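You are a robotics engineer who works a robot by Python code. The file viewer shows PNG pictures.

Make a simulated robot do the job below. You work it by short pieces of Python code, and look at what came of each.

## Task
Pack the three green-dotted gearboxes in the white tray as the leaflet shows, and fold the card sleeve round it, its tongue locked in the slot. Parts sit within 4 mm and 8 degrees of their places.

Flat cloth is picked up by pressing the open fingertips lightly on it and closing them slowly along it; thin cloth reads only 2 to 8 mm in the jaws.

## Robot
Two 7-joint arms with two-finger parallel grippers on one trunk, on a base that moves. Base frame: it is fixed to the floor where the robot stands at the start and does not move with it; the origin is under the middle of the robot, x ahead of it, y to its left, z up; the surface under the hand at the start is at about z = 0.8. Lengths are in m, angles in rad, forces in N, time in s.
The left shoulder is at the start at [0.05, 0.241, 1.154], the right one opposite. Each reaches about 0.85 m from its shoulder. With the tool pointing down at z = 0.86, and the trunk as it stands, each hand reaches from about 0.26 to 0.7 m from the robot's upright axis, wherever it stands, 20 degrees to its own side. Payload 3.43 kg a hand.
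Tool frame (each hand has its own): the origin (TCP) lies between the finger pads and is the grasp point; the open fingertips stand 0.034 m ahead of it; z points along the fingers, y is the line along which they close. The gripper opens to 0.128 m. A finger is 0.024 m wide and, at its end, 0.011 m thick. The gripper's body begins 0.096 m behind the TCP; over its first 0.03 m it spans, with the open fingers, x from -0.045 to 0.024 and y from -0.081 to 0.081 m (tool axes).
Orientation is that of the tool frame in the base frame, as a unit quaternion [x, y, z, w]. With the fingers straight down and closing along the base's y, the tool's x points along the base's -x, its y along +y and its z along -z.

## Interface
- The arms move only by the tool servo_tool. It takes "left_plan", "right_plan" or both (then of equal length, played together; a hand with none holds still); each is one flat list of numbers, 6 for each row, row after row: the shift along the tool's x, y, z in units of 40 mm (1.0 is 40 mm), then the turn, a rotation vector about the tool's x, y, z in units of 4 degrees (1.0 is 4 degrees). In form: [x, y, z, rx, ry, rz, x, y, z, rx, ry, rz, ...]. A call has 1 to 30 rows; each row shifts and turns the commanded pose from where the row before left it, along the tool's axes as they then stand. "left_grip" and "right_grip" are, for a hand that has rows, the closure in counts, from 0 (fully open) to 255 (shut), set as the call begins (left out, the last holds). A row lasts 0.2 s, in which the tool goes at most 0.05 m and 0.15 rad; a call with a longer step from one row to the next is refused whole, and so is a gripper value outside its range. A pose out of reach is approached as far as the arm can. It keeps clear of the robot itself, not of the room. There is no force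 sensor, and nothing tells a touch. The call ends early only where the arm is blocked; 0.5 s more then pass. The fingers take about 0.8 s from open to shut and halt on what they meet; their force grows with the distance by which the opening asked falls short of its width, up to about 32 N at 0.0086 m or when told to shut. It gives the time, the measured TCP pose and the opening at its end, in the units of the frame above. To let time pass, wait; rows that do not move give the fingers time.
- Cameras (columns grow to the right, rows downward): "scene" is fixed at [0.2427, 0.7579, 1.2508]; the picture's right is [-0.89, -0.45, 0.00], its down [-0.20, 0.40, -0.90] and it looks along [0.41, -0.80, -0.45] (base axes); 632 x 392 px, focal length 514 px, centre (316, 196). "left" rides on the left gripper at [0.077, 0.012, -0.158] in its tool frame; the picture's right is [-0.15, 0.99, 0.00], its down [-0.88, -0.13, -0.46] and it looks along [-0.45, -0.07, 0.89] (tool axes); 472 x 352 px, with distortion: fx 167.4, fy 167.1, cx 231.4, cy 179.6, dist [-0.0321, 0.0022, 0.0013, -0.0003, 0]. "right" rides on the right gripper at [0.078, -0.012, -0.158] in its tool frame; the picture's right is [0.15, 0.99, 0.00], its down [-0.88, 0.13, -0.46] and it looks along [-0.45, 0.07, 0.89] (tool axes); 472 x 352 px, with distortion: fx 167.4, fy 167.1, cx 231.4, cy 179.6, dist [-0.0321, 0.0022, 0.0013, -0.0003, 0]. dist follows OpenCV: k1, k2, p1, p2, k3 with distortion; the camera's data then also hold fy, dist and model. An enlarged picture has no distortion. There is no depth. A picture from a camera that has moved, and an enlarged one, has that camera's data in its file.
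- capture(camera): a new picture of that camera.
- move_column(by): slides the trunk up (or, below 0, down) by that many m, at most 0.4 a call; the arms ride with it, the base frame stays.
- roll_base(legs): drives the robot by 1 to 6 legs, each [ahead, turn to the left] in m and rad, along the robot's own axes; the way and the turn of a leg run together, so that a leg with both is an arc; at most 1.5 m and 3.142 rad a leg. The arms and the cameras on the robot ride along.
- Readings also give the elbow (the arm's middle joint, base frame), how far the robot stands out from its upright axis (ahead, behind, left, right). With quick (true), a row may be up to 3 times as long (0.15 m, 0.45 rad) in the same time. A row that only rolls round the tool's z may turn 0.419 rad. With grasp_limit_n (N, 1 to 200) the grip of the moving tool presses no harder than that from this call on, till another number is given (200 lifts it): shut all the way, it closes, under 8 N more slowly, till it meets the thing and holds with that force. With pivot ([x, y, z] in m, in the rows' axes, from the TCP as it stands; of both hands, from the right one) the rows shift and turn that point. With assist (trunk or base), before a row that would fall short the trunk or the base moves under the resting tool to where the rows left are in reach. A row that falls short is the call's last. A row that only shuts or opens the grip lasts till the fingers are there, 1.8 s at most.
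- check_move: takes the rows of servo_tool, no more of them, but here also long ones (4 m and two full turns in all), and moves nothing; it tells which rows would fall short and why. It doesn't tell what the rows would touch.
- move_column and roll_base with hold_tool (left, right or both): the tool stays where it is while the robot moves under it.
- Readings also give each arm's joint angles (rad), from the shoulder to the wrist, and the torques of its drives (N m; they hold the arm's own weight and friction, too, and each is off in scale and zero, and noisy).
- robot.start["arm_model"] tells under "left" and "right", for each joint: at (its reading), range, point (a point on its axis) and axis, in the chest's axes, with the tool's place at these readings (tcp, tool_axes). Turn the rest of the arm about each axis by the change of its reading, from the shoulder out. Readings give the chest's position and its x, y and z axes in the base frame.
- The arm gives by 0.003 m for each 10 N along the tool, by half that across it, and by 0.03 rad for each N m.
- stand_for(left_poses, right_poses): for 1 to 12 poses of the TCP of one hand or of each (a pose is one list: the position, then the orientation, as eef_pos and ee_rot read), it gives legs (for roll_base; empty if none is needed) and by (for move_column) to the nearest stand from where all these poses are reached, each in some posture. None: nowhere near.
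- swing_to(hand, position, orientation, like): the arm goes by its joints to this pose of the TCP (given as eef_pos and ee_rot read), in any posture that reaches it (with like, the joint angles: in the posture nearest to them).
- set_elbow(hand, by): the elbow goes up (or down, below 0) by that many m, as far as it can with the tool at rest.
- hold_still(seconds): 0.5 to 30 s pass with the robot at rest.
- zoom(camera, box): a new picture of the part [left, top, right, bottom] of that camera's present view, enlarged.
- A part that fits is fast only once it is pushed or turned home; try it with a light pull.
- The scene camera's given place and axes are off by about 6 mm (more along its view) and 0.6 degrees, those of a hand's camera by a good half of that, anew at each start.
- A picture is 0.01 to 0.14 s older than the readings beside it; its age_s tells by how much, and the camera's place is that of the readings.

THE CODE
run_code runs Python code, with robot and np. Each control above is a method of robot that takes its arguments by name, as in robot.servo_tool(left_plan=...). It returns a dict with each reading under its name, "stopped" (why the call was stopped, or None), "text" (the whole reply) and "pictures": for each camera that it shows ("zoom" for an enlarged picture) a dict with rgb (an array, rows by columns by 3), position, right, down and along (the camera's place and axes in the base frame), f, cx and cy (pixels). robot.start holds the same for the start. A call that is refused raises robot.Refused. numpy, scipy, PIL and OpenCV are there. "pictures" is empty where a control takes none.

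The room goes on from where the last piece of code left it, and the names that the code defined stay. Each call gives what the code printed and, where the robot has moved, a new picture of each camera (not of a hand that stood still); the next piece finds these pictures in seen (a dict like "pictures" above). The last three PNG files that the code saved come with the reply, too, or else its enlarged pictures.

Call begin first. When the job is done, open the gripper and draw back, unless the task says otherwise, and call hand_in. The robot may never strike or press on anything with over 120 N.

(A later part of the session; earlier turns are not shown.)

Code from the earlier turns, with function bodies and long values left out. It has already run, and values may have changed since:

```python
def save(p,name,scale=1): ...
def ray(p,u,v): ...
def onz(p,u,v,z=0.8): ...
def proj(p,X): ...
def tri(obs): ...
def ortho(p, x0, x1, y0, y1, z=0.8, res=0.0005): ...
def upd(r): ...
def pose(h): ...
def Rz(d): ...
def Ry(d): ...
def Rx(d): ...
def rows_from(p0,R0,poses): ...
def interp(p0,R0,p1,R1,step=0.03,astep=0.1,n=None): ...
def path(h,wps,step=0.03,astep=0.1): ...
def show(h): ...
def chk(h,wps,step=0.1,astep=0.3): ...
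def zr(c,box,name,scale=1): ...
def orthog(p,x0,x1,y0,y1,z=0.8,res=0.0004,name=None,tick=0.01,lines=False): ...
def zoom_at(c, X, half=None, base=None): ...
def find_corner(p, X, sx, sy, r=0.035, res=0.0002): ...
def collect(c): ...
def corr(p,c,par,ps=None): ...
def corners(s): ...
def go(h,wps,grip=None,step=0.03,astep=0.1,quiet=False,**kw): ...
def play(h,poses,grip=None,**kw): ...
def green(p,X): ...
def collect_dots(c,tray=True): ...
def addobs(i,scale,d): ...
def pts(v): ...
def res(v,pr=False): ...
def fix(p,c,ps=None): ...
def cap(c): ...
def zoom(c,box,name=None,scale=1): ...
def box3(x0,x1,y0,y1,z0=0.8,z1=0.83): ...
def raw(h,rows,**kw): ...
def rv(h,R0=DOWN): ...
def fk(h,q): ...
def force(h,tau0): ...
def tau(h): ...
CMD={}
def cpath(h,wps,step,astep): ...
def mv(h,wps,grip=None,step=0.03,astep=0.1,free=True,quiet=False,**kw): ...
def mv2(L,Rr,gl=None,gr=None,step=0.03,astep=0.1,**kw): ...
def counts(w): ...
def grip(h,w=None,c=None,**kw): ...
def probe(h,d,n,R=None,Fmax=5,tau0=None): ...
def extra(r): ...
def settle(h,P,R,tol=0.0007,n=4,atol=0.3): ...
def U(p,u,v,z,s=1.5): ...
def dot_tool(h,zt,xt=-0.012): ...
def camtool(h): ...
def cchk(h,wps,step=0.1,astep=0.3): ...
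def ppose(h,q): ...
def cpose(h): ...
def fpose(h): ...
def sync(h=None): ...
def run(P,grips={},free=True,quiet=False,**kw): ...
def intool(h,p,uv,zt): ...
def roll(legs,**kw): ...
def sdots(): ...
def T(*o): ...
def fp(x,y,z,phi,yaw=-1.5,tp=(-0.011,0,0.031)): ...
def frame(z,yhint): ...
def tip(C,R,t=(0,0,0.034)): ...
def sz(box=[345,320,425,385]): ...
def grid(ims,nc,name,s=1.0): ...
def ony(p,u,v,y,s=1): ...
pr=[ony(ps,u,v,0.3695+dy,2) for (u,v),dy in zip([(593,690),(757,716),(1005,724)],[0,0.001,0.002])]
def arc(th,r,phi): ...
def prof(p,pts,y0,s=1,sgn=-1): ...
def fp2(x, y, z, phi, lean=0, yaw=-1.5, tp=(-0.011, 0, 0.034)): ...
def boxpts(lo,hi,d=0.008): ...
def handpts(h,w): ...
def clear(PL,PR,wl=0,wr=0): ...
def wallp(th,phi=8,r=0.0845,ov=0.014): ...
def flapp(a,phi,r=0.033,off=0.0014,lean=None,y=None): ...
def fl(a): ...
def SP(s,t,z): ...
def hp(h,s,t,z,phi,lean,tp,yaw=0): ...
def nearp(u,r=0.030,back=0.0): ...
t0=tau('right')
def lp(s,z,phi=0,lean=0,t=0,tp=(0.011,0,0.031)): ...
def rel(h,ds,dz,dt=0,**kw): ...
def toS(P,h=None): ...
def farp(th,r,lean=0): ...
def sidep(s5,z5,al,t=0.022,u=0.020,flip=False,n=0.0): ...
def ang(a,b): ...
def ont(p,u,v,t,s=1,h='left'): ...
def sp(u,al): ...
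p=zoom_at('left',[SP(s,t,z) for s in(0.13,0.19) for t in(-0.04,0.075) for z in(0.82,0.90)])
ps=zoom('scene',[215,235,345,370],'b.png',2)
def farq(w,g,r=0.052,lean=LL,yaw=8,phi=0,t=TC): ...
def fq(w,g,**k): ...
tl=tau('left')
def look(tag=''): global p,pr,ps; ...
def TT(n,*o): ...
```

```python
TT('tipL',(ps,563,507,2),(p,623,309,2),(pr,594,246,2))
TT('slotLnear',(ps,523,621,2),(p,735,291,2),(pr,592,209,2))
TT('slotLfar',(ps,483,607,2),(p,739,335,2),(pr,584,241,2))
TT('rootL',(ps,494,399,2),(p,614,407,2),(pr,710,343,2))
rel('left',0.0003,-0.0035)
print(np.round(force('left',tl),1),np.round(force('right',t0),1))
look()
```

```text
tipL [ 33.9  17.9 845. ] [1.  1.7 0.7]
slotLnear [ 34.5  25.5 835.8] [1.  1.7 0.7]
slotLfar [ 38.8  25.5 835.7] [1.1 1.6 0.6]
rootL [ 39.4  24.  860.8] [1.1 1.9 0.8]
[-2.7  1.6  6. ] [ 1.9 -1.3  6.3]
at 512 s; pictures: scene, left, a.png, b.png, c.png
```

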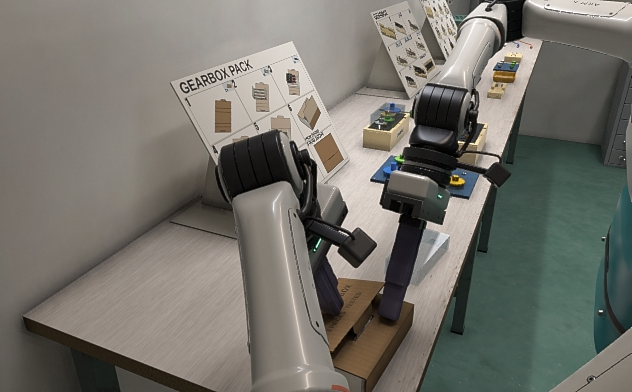

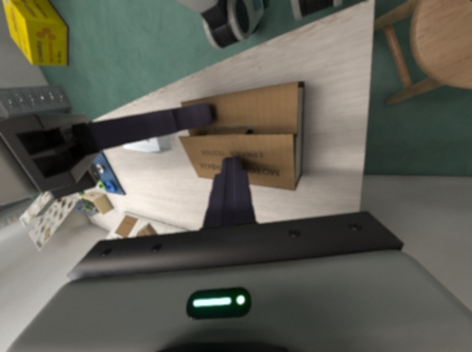

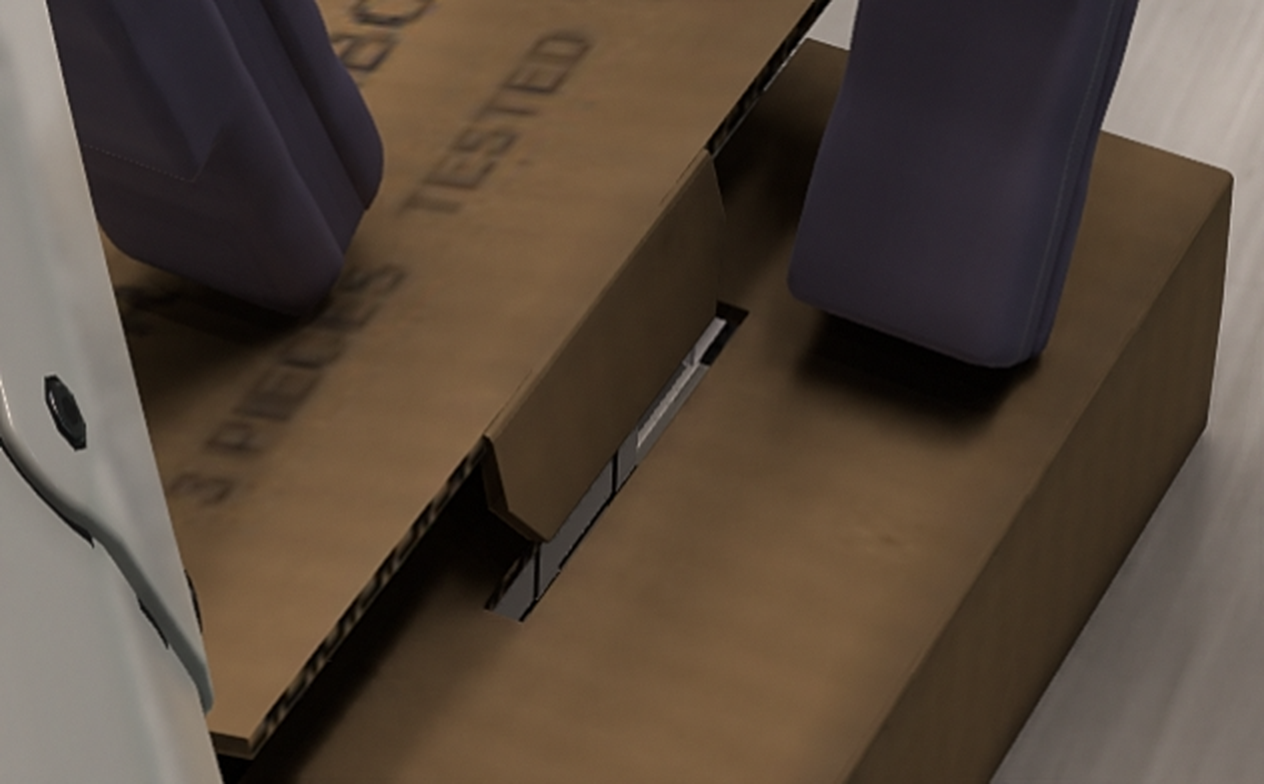

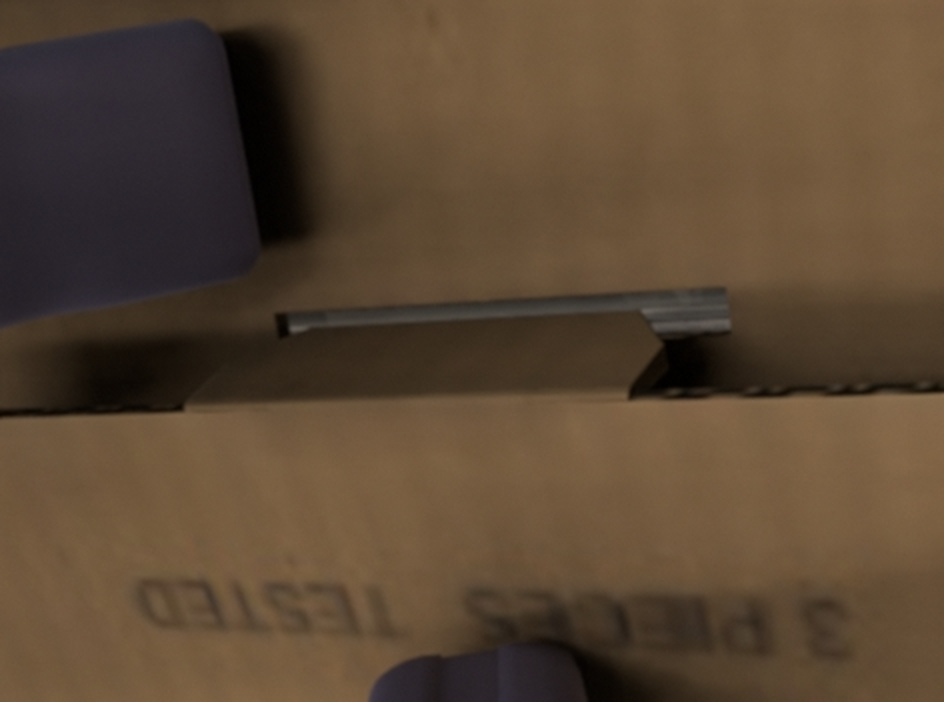

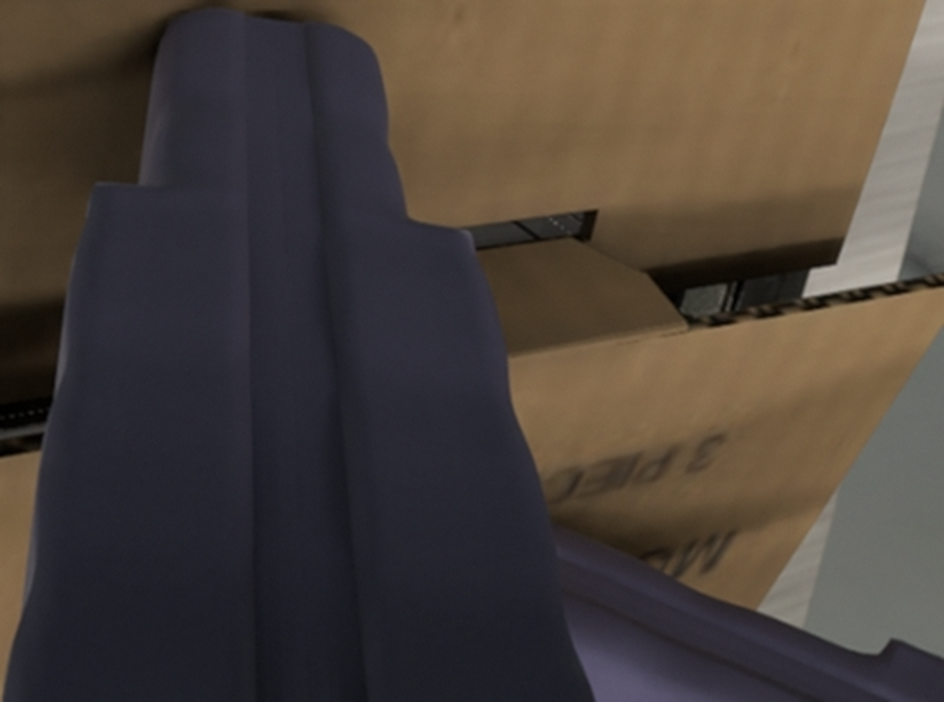

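```python
TT('tipL',(ps,547,542,2),(p,640,310,2),(pr,573,237,2))
TT('slotLnear',(ps,524,622,2),(p,727,287,2),(pr,599,209,2))
TT('slotLfar',(ps,484,608,2),(p,732,331,2),(pr,591,241,2))
TT('rootL',(ps,488,437,2),(p,629,399,2),(pr,689,328,2))
```

```text
tipL [ 35.2  17.7 840.4] [1.1 2.1 1. ]
slotLnear [ 34.3  25.  836.1] [1.2 2.  0.9]
slotLfar [ 38.6  25.1 836. ] [1.2 1.9 0.8]
rootL [ 39.8  23.6 856.3] [1.3 2.2 1. ]
at 512 s; pictures: none, as the robot has not moved
```

```python
for i in range(3):
    rel('left',-0.0003,-0.0017)
    print(np.round(force('left',tl),1),np.round(force('right',t0),1),np.round(toS(pose('left')[0],'left')*1000,1))
look()
```

```text
[-2.7  1.5  5.3] [ 1.8 -1.8  7.1] [ 76.3  19.3 880.8]
[-1.8  3.   4.2] [ 1.7 -1.6  6.5] [ 75.8  19.  879.9]
[-1.7  1.7  3.5] [ 1.8 -1.2  6.5] [ 76.7  19.7 878. ]
at 514 s; pictures: scene, left, a.png, b.png, c.png
```

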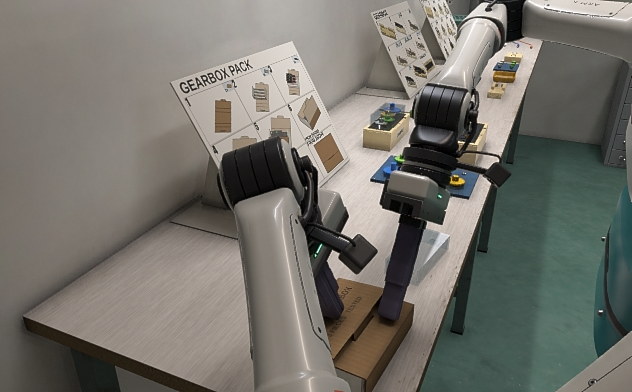

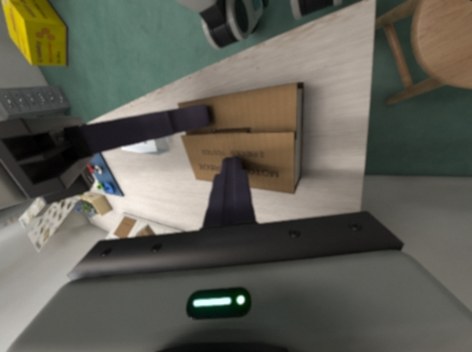

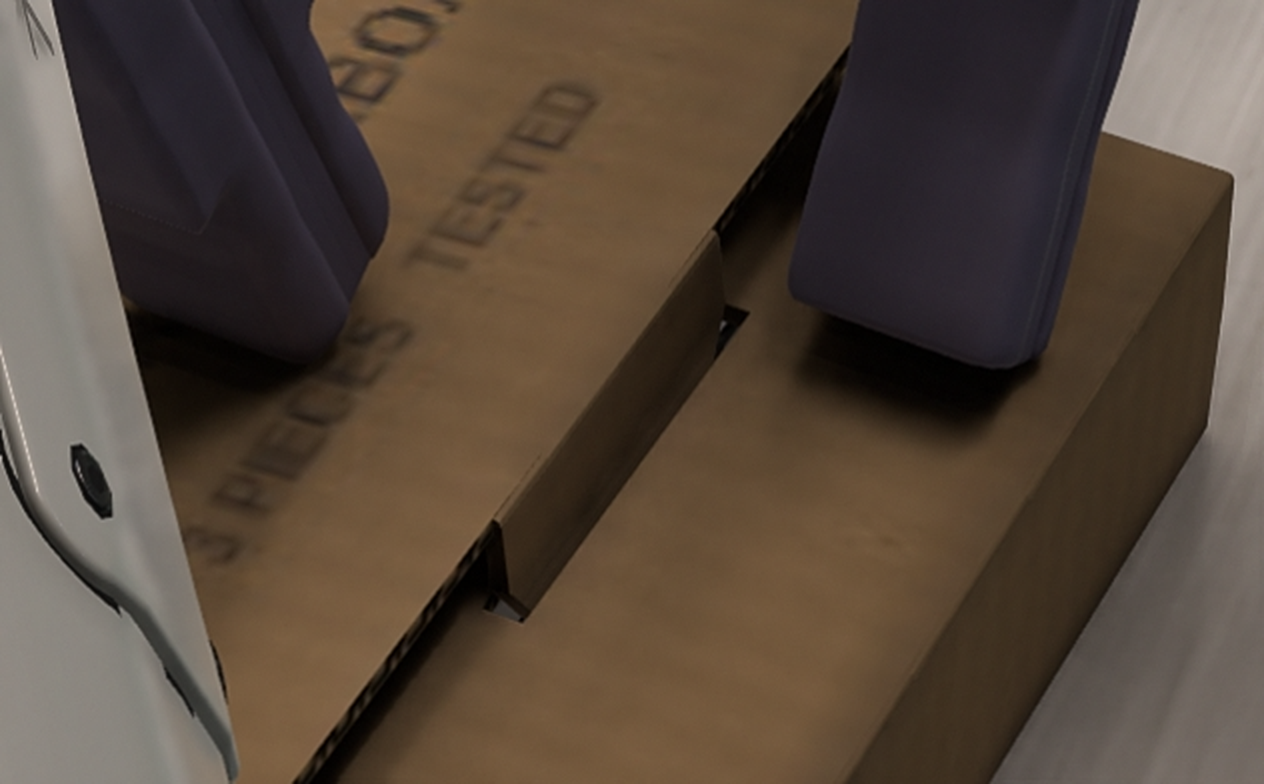

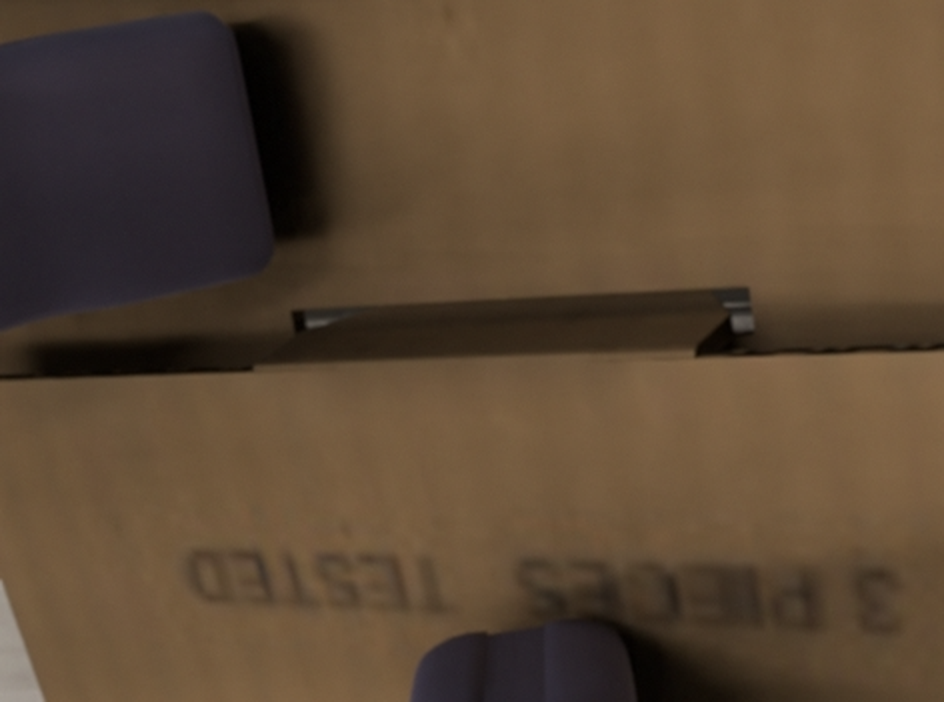

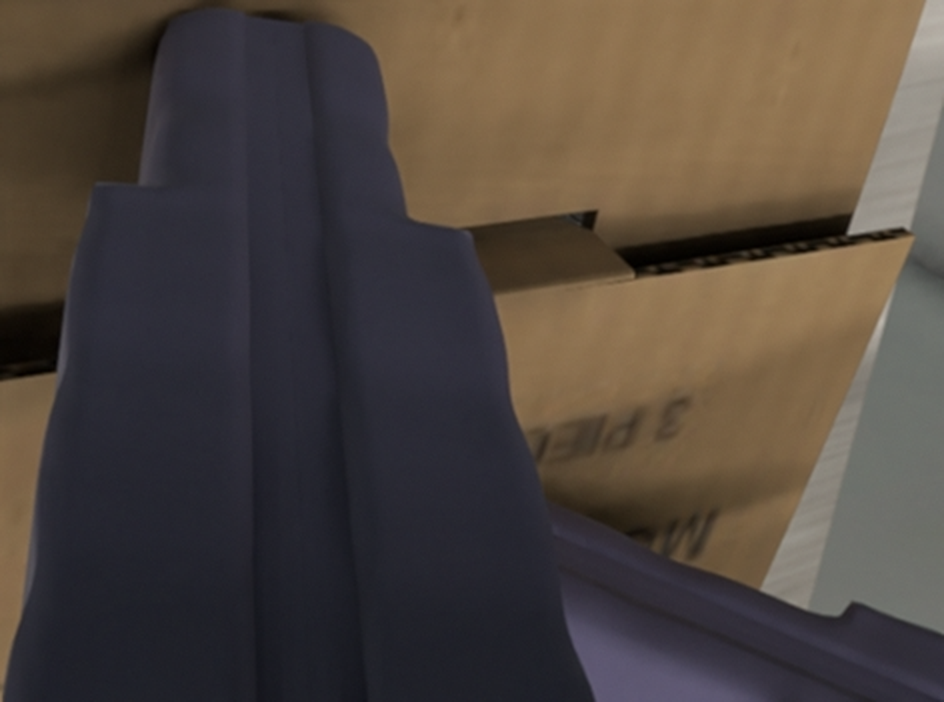

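```python
tl2=tau('left')
for i in range(4):
    if i<2: rel('right',0.0012,-0.0004)
    rel('left',-0.0004,-0.0017)
    F=force('left',tl2)
    print(np.round(F,1),np.round(force('right',t0),1),np.round(toS(pose('left')[0],'left')*1000,1),np.round(toS(CMD['left'][0],'left')*1000,1))
    if F[2]>10:break
look()
```

```text
[ 0.1 -0.2  0.8] [0.3 0.7 6.4] [ 75.1  19.7 877.3] [ 76.3  19.6 876.7]
[ 0.  -3.1  0.7] [-0.2  1.3  8. ] [ 75.1  18.8 875.5] [ 75.9  19.6 875. ]
[ 0.2 -1.1  4. ] [0.1 1.2 7.8] [ 75.  19. 875.] [ 75.5  19.6 873.3]
[ 2.3 -3.   3.8] [-0.5  1.7  7.6] [ 73.3  19.8 874.1] [ 75.1  19.6 871.6]
at 516 s; pictures: scene, left, a.png, b.png, c.png
```

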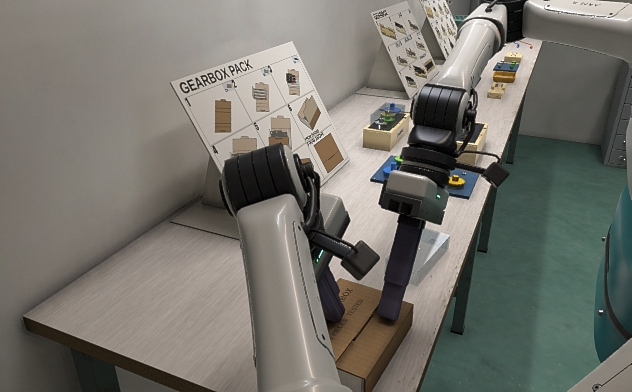

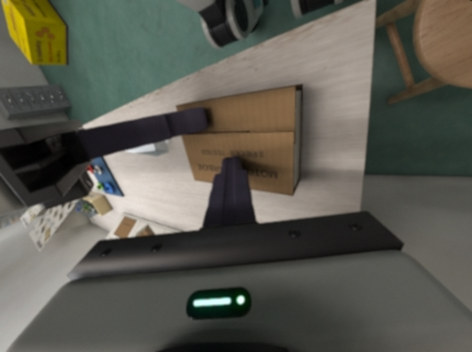

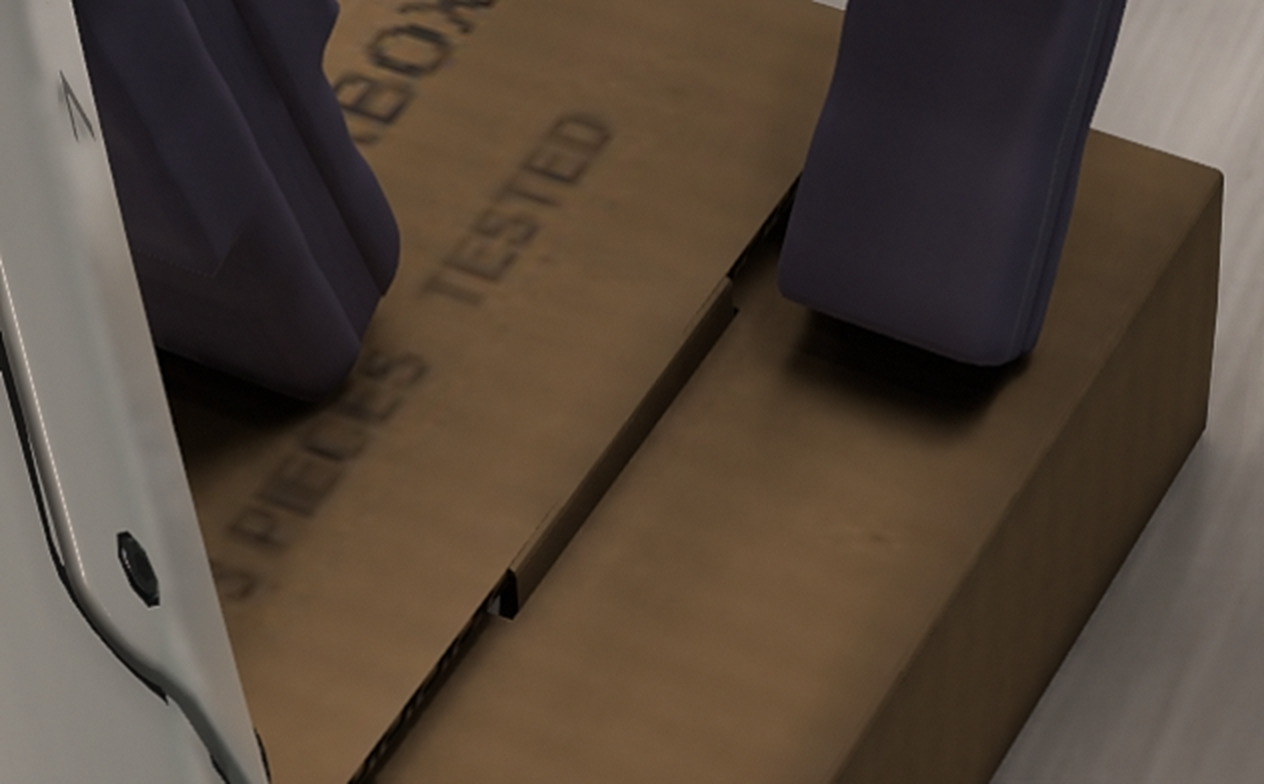

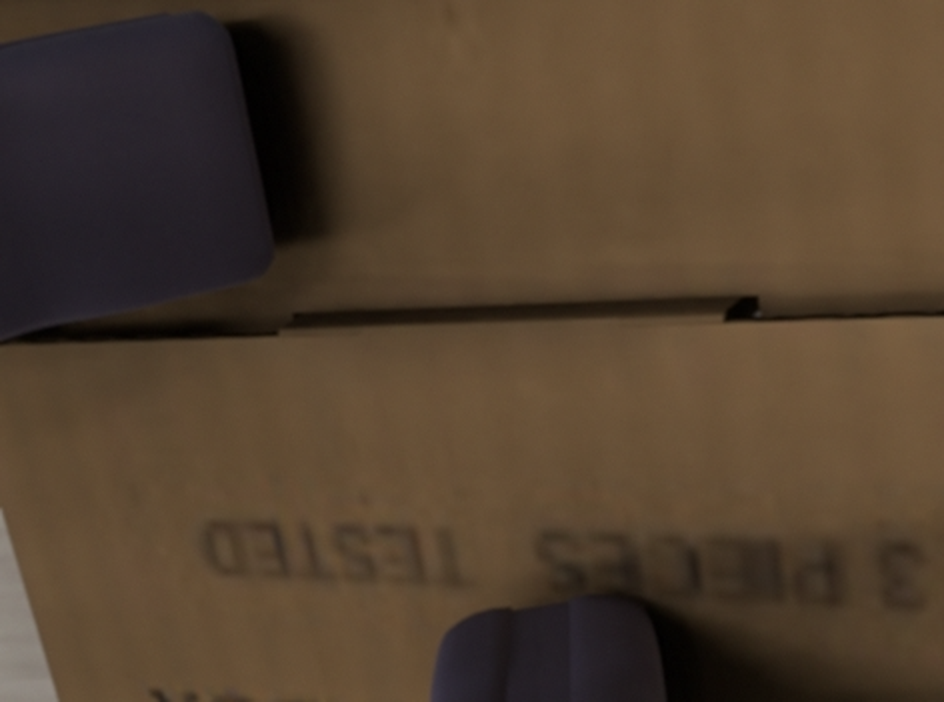

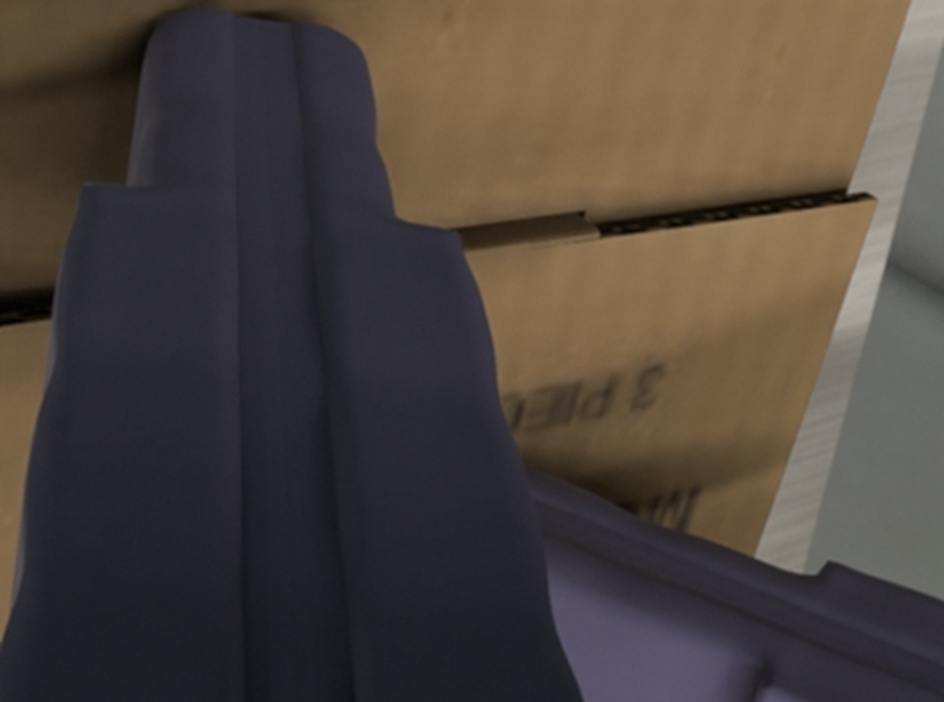

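```python
for i in range(6):
    rel('left',0,-0.0015)
    F=force('left',tl2)
    print(np.round(F,1),np.round(force('right',t0),1),np.round(toS(pose('left')[0],'left')*1000,1),np.round(toS(CMD['left'][0],'left')*1000,1))
    if F[2]>12:break
look()
```

```text
[ 0.2 -1.4  6.8] [-0.2  1.5  7.7] [ 73.7  20.5 874.4] [ 75.1  19.6 870.1]
[-0.7 -1.7  7.7] [-0.8  0.8  8.5] [ 73.7  19.4 873.4] [ 75.1  19.6 868.6]
[-1.5 -1.5 10. ] [-0.7  1.2  7.9] [ 73.   20.5 871. ] [ 75.1  19.6 867.1]
[-0.3 -1.2 12. ] [-0.5  1.2  8. ] [ 73.   20.5 870.7] [ 75.1  19.6 865.6]
at 518 s; pictures: scene, a.png, b.png, c.png
```

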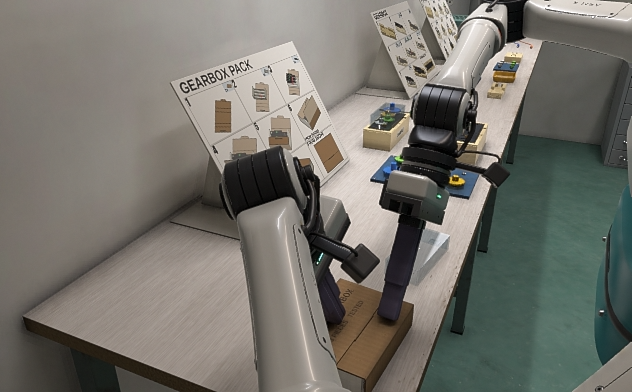

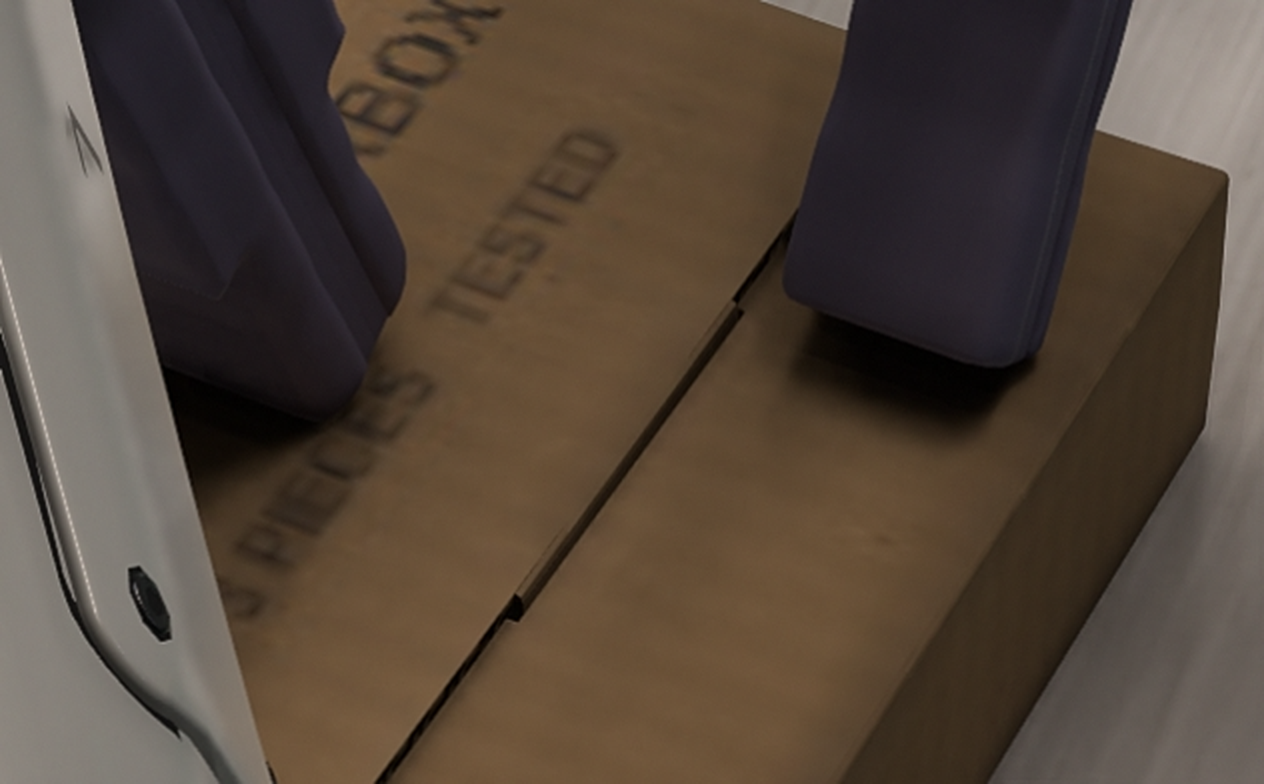

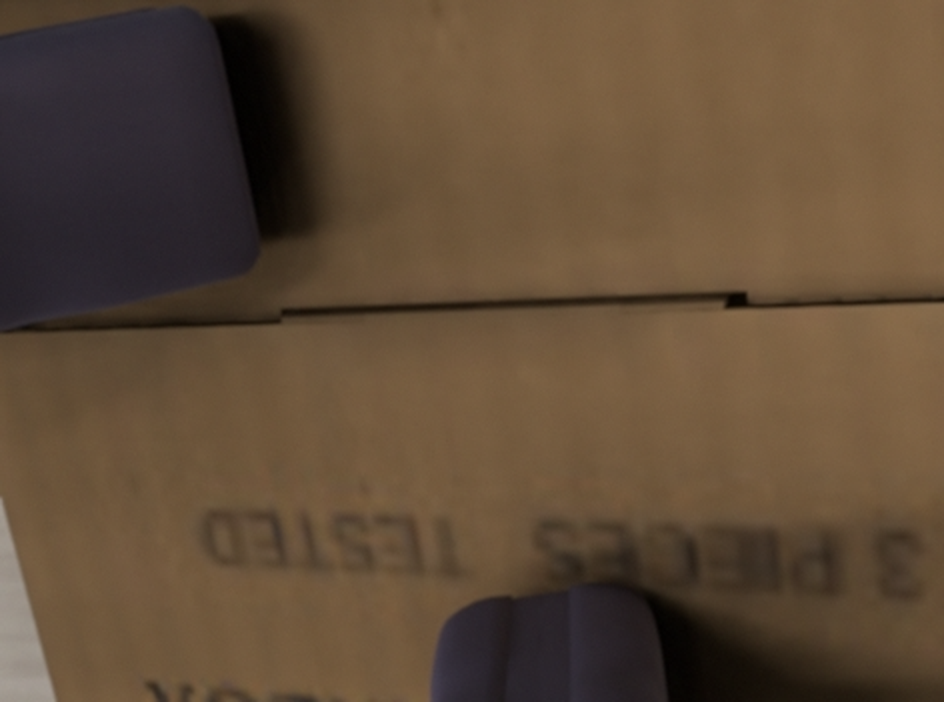

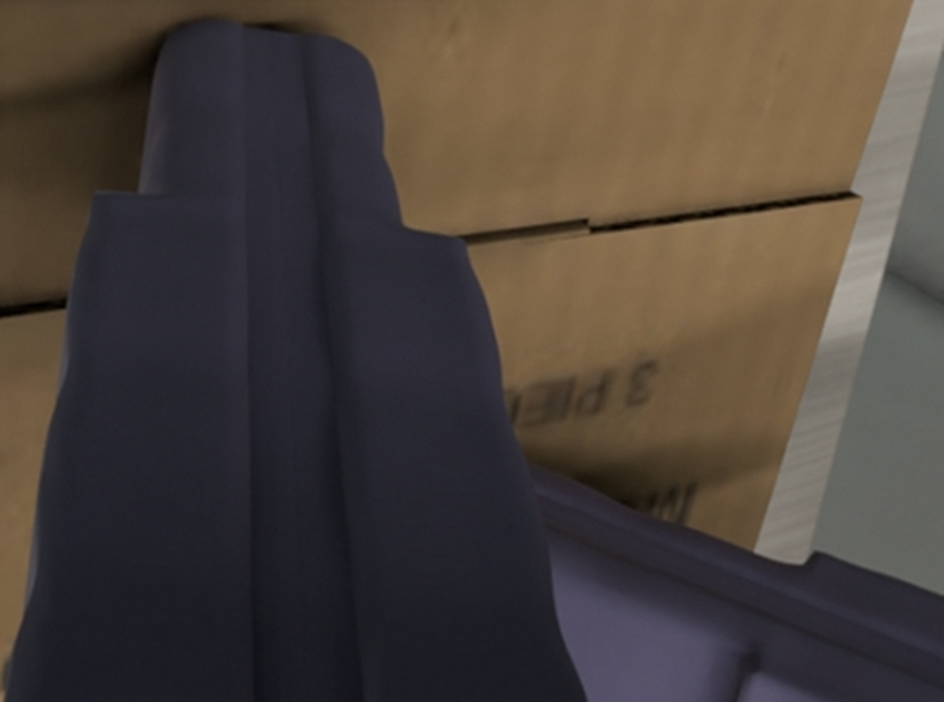

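```python
for i in range(2):
    rel('left',0,-0.0012)
    F=force('left',tl2)
    print(np.round(F,1),np.round(force('right',t0),1),np.round(toS(pose('left')[0],'left')*1000,1),np.round(toS(CMD['left'][0],'left')*1000,1))
pa=zoom('scene',[312,290,417,355],'d.png',1)
for i in range(7):
    rel('left',0,0.002)
    F=force('left',tl2)
    print(np.round(F,1),np.round(force('right',t0),1),np.round(toS(pose('left')[0],'left')*1000,1),np.round(toS(CMD['left'][0],'left')*1000,1))
look()
```

```text
[-2.3 -1.2 13.5] [-0.5  0.7  8.4] [ 73.1  20.5 870.5] [ 75.1  19.6 864.4]
[-1.2 -0.6 15.7] [0.  1.5 7.3] [ 74.   20.1 872. ] [ 75.1  19.6 863.2]
[-0.1 -1.4 12.5] [0.2 2.2 6.5] [ 74.1  20.1 872.4] [ 75.1  19.6 865.2]
[-1.  -2.8  9. ] [0.2 2.1 6.8] [ 72.7  19.1 872.5] [ 75.1  19.6 867.2]
[ 1.2 -2.3  5. ] [-0.1  2.3  6.6] [ 72.8  19.1 873. ] [ 75.1  19.6 869.2]
[ 1.4 -2.7  3.4] [-0.3  1.7  7.2] [ 73.6  19.8 873.8] [ 75.1  19.6 871.2]
[ 2.5 -3.3  0.5] [-1.3 -0.2  9.5] [ 73.6  19.8 874.3] [ 75.1  19.6 873.2]
[ 2.  -1.7 -1.2] [-0.1  1.5  7.4] [ 74.2  20.7 874.4] [ 75.1  19.6 875.2]
[ 0.9 -2.3 -0.5] [-0.2  0.8  8.3] [ 73.6  20.4 877.4] [ 75.1  19.6 877.2]
at 523 s; pictures: scene, left, a.png, b.png, c.png
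```

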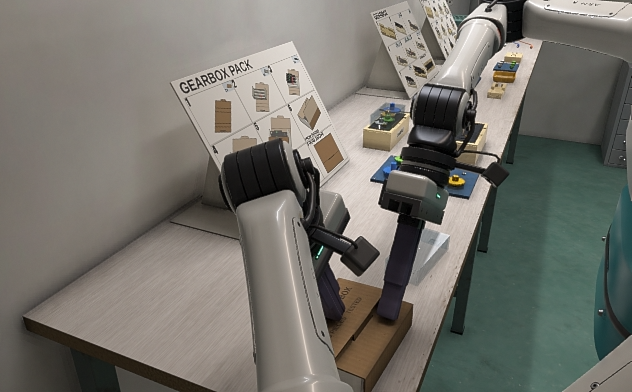

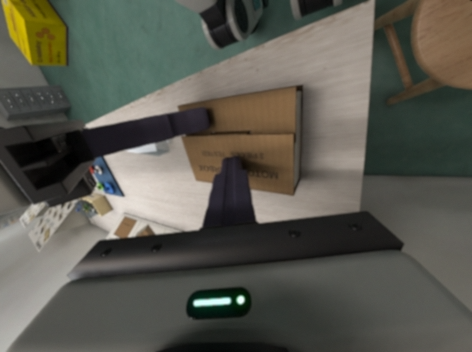

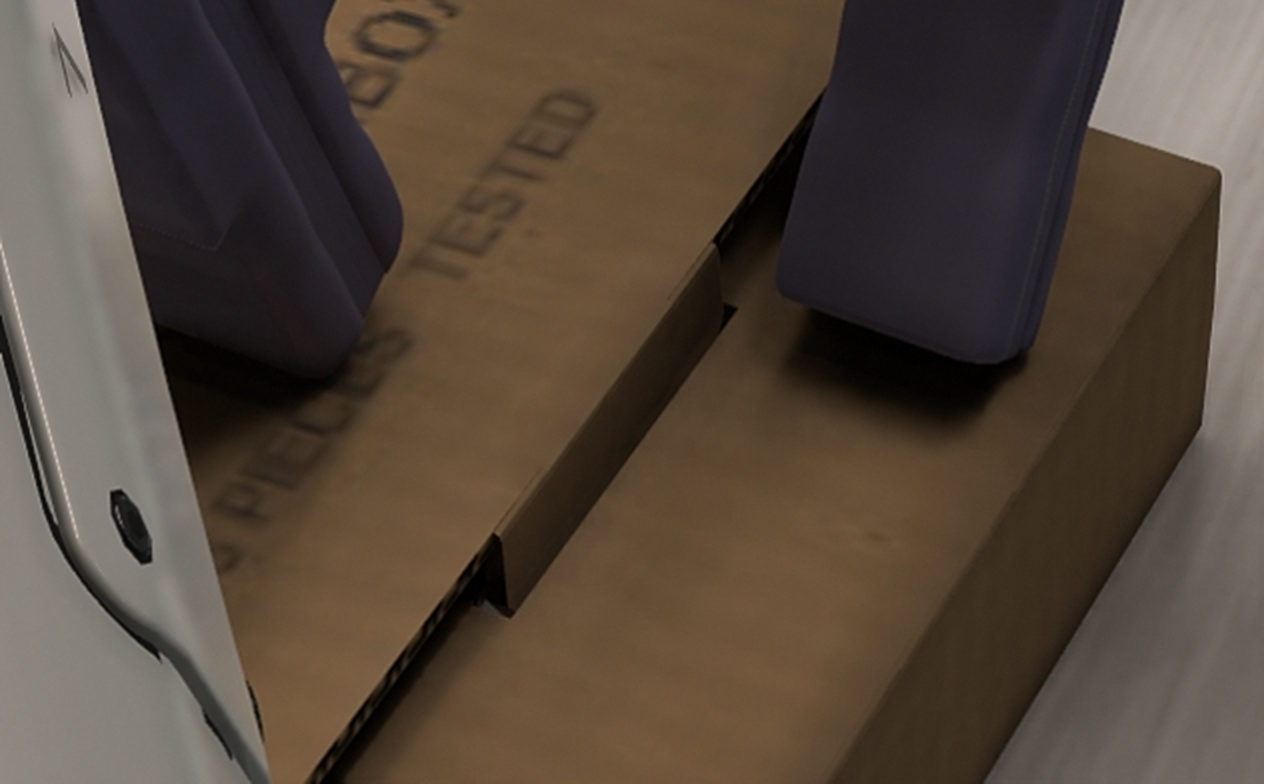

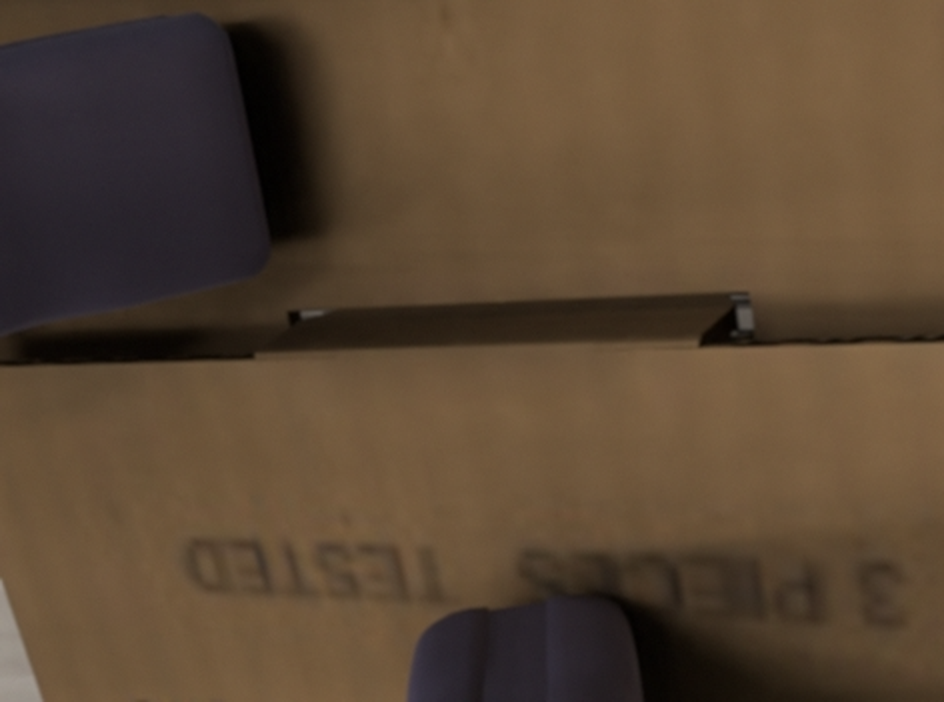

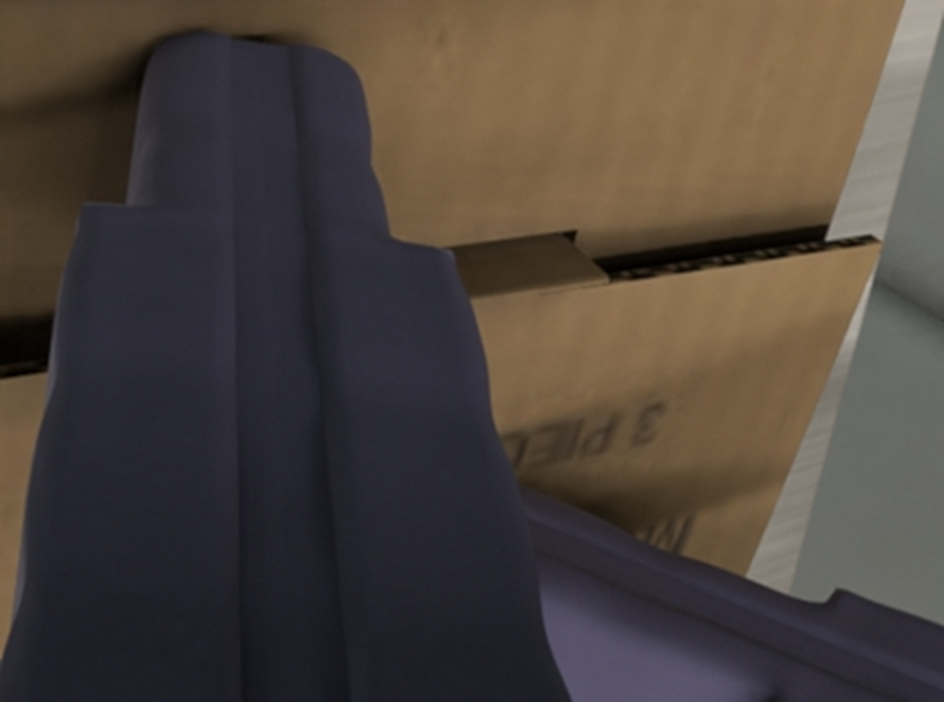

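```python
import os,glob,time
print(os.getcwd())
for f in sorted(glob.glob('*.png'),key=os.path.getmtime): print(f,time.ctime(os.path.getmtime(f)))
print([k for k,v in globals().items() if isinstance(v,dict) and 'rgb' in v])
print(robot.start.keys())
```

```text
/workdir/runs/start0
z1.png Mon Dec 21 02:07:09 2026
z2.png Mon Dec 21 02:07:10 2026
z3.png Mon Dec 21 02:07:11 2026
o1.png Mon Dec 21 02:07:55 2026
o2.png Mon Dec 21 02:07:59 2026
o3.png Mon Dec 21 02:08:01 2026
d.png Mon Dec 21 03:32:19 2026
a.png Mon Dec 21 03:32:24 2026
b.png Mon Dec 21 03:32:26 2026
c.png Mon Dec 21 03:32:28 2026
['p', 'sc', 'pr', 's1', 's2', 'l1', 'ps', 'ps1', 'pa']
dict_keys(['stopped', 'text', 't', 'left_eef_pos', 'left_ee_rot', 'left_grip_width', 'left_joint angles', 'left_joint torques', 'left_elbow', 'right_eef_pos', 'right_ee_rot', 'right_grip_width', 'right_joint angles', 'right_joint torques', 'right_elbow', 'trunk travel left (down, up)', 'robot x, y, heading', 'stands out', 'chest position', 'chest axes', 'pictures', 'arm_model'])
at 523 s; pictures: none, as the robot has not moved
```

View /workdir/runs/start0/z1.png

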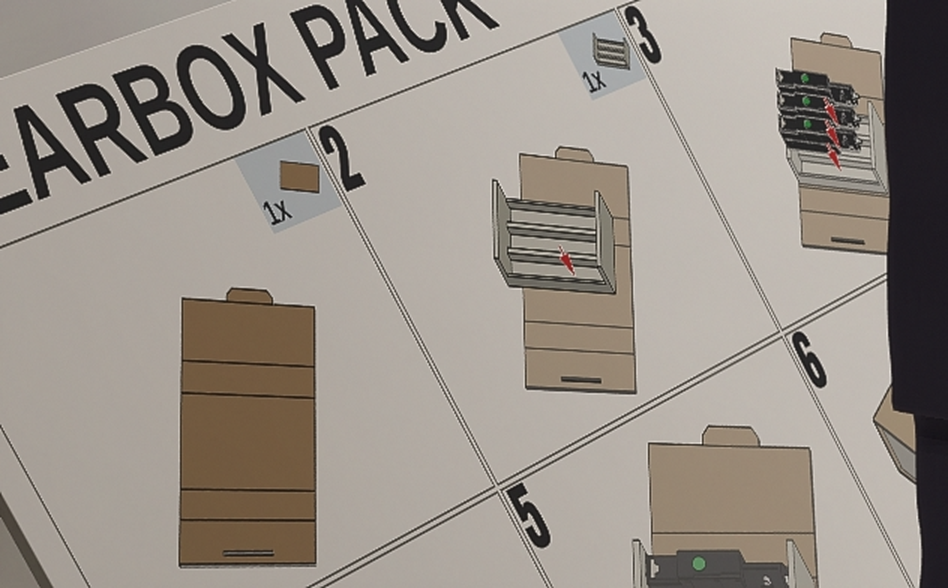

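View /workdir/runs/start0/z2.png

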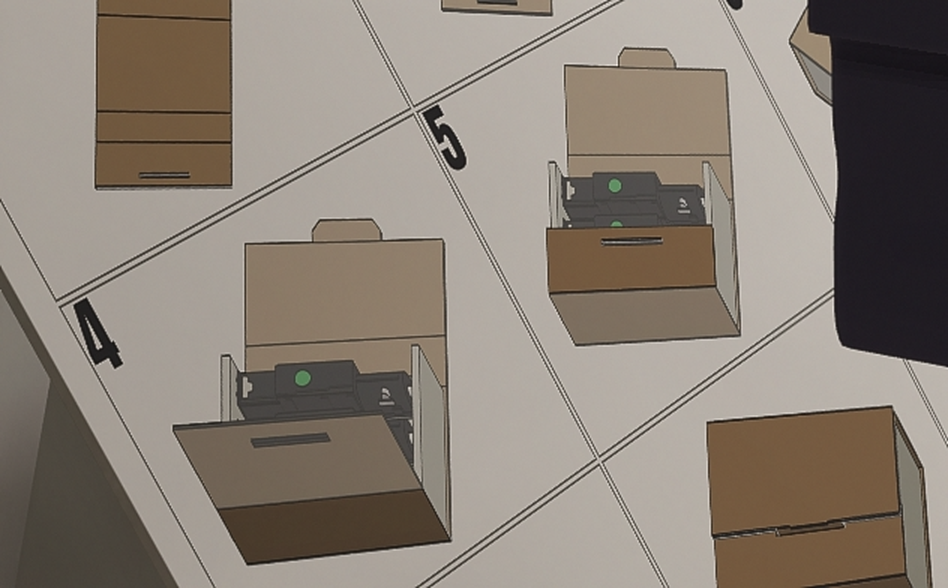

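View /workdir/runs/start0/z3.png

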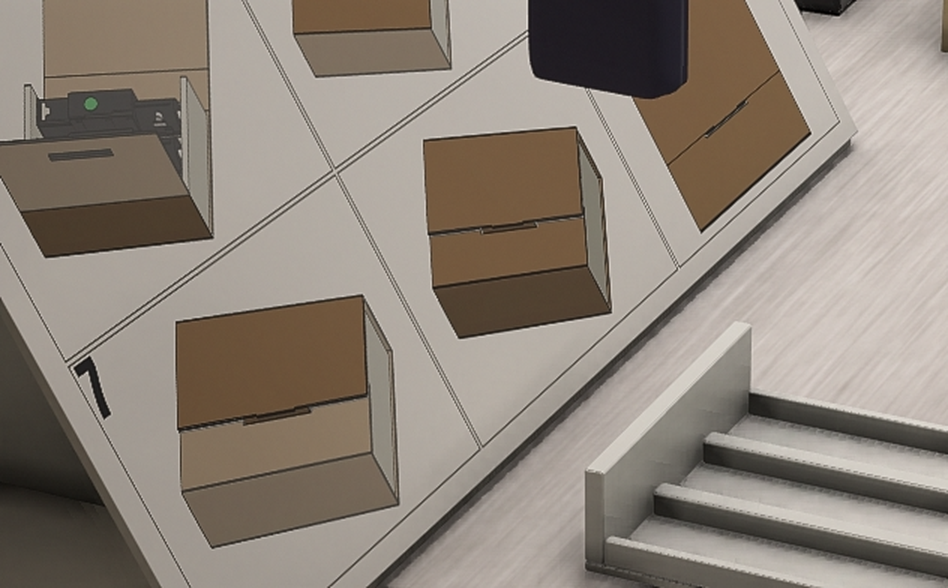

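View /workdir/runs/start0/d.png

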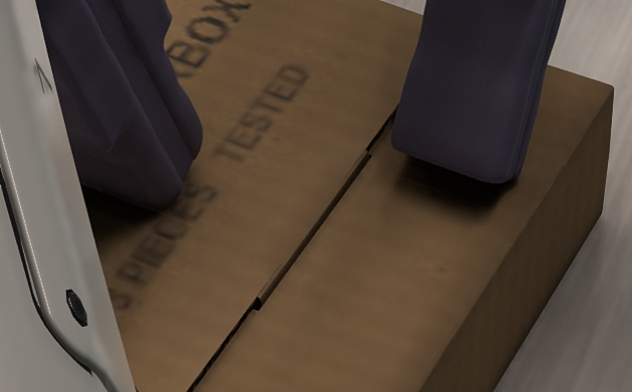

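```python
for i in range(5):
    rel('left',0,-0.002)
print(np.round(force('left',tl2),1),np.round(toS(pose('left')[0],'left')*1000,1),np.round(toS(CMD['left'][0],'left')*1000,1))
rel('right',0,0.006)
rel('right',-0.004,0.010,step=0.004)
print(np.round(force('left',tl2),1),np.round(force('right',t0),1))
look()
```

```text
[-6.   1.1 10.7] [ 72.2  19.3 873. ] [ 75.1  19.6 867.2]
[-4.2 -0.2 10.2] [ 0.8  1.7 -2.4]
at 529 s; pictures: scene, right, left, a.png, b.png, c.png
```

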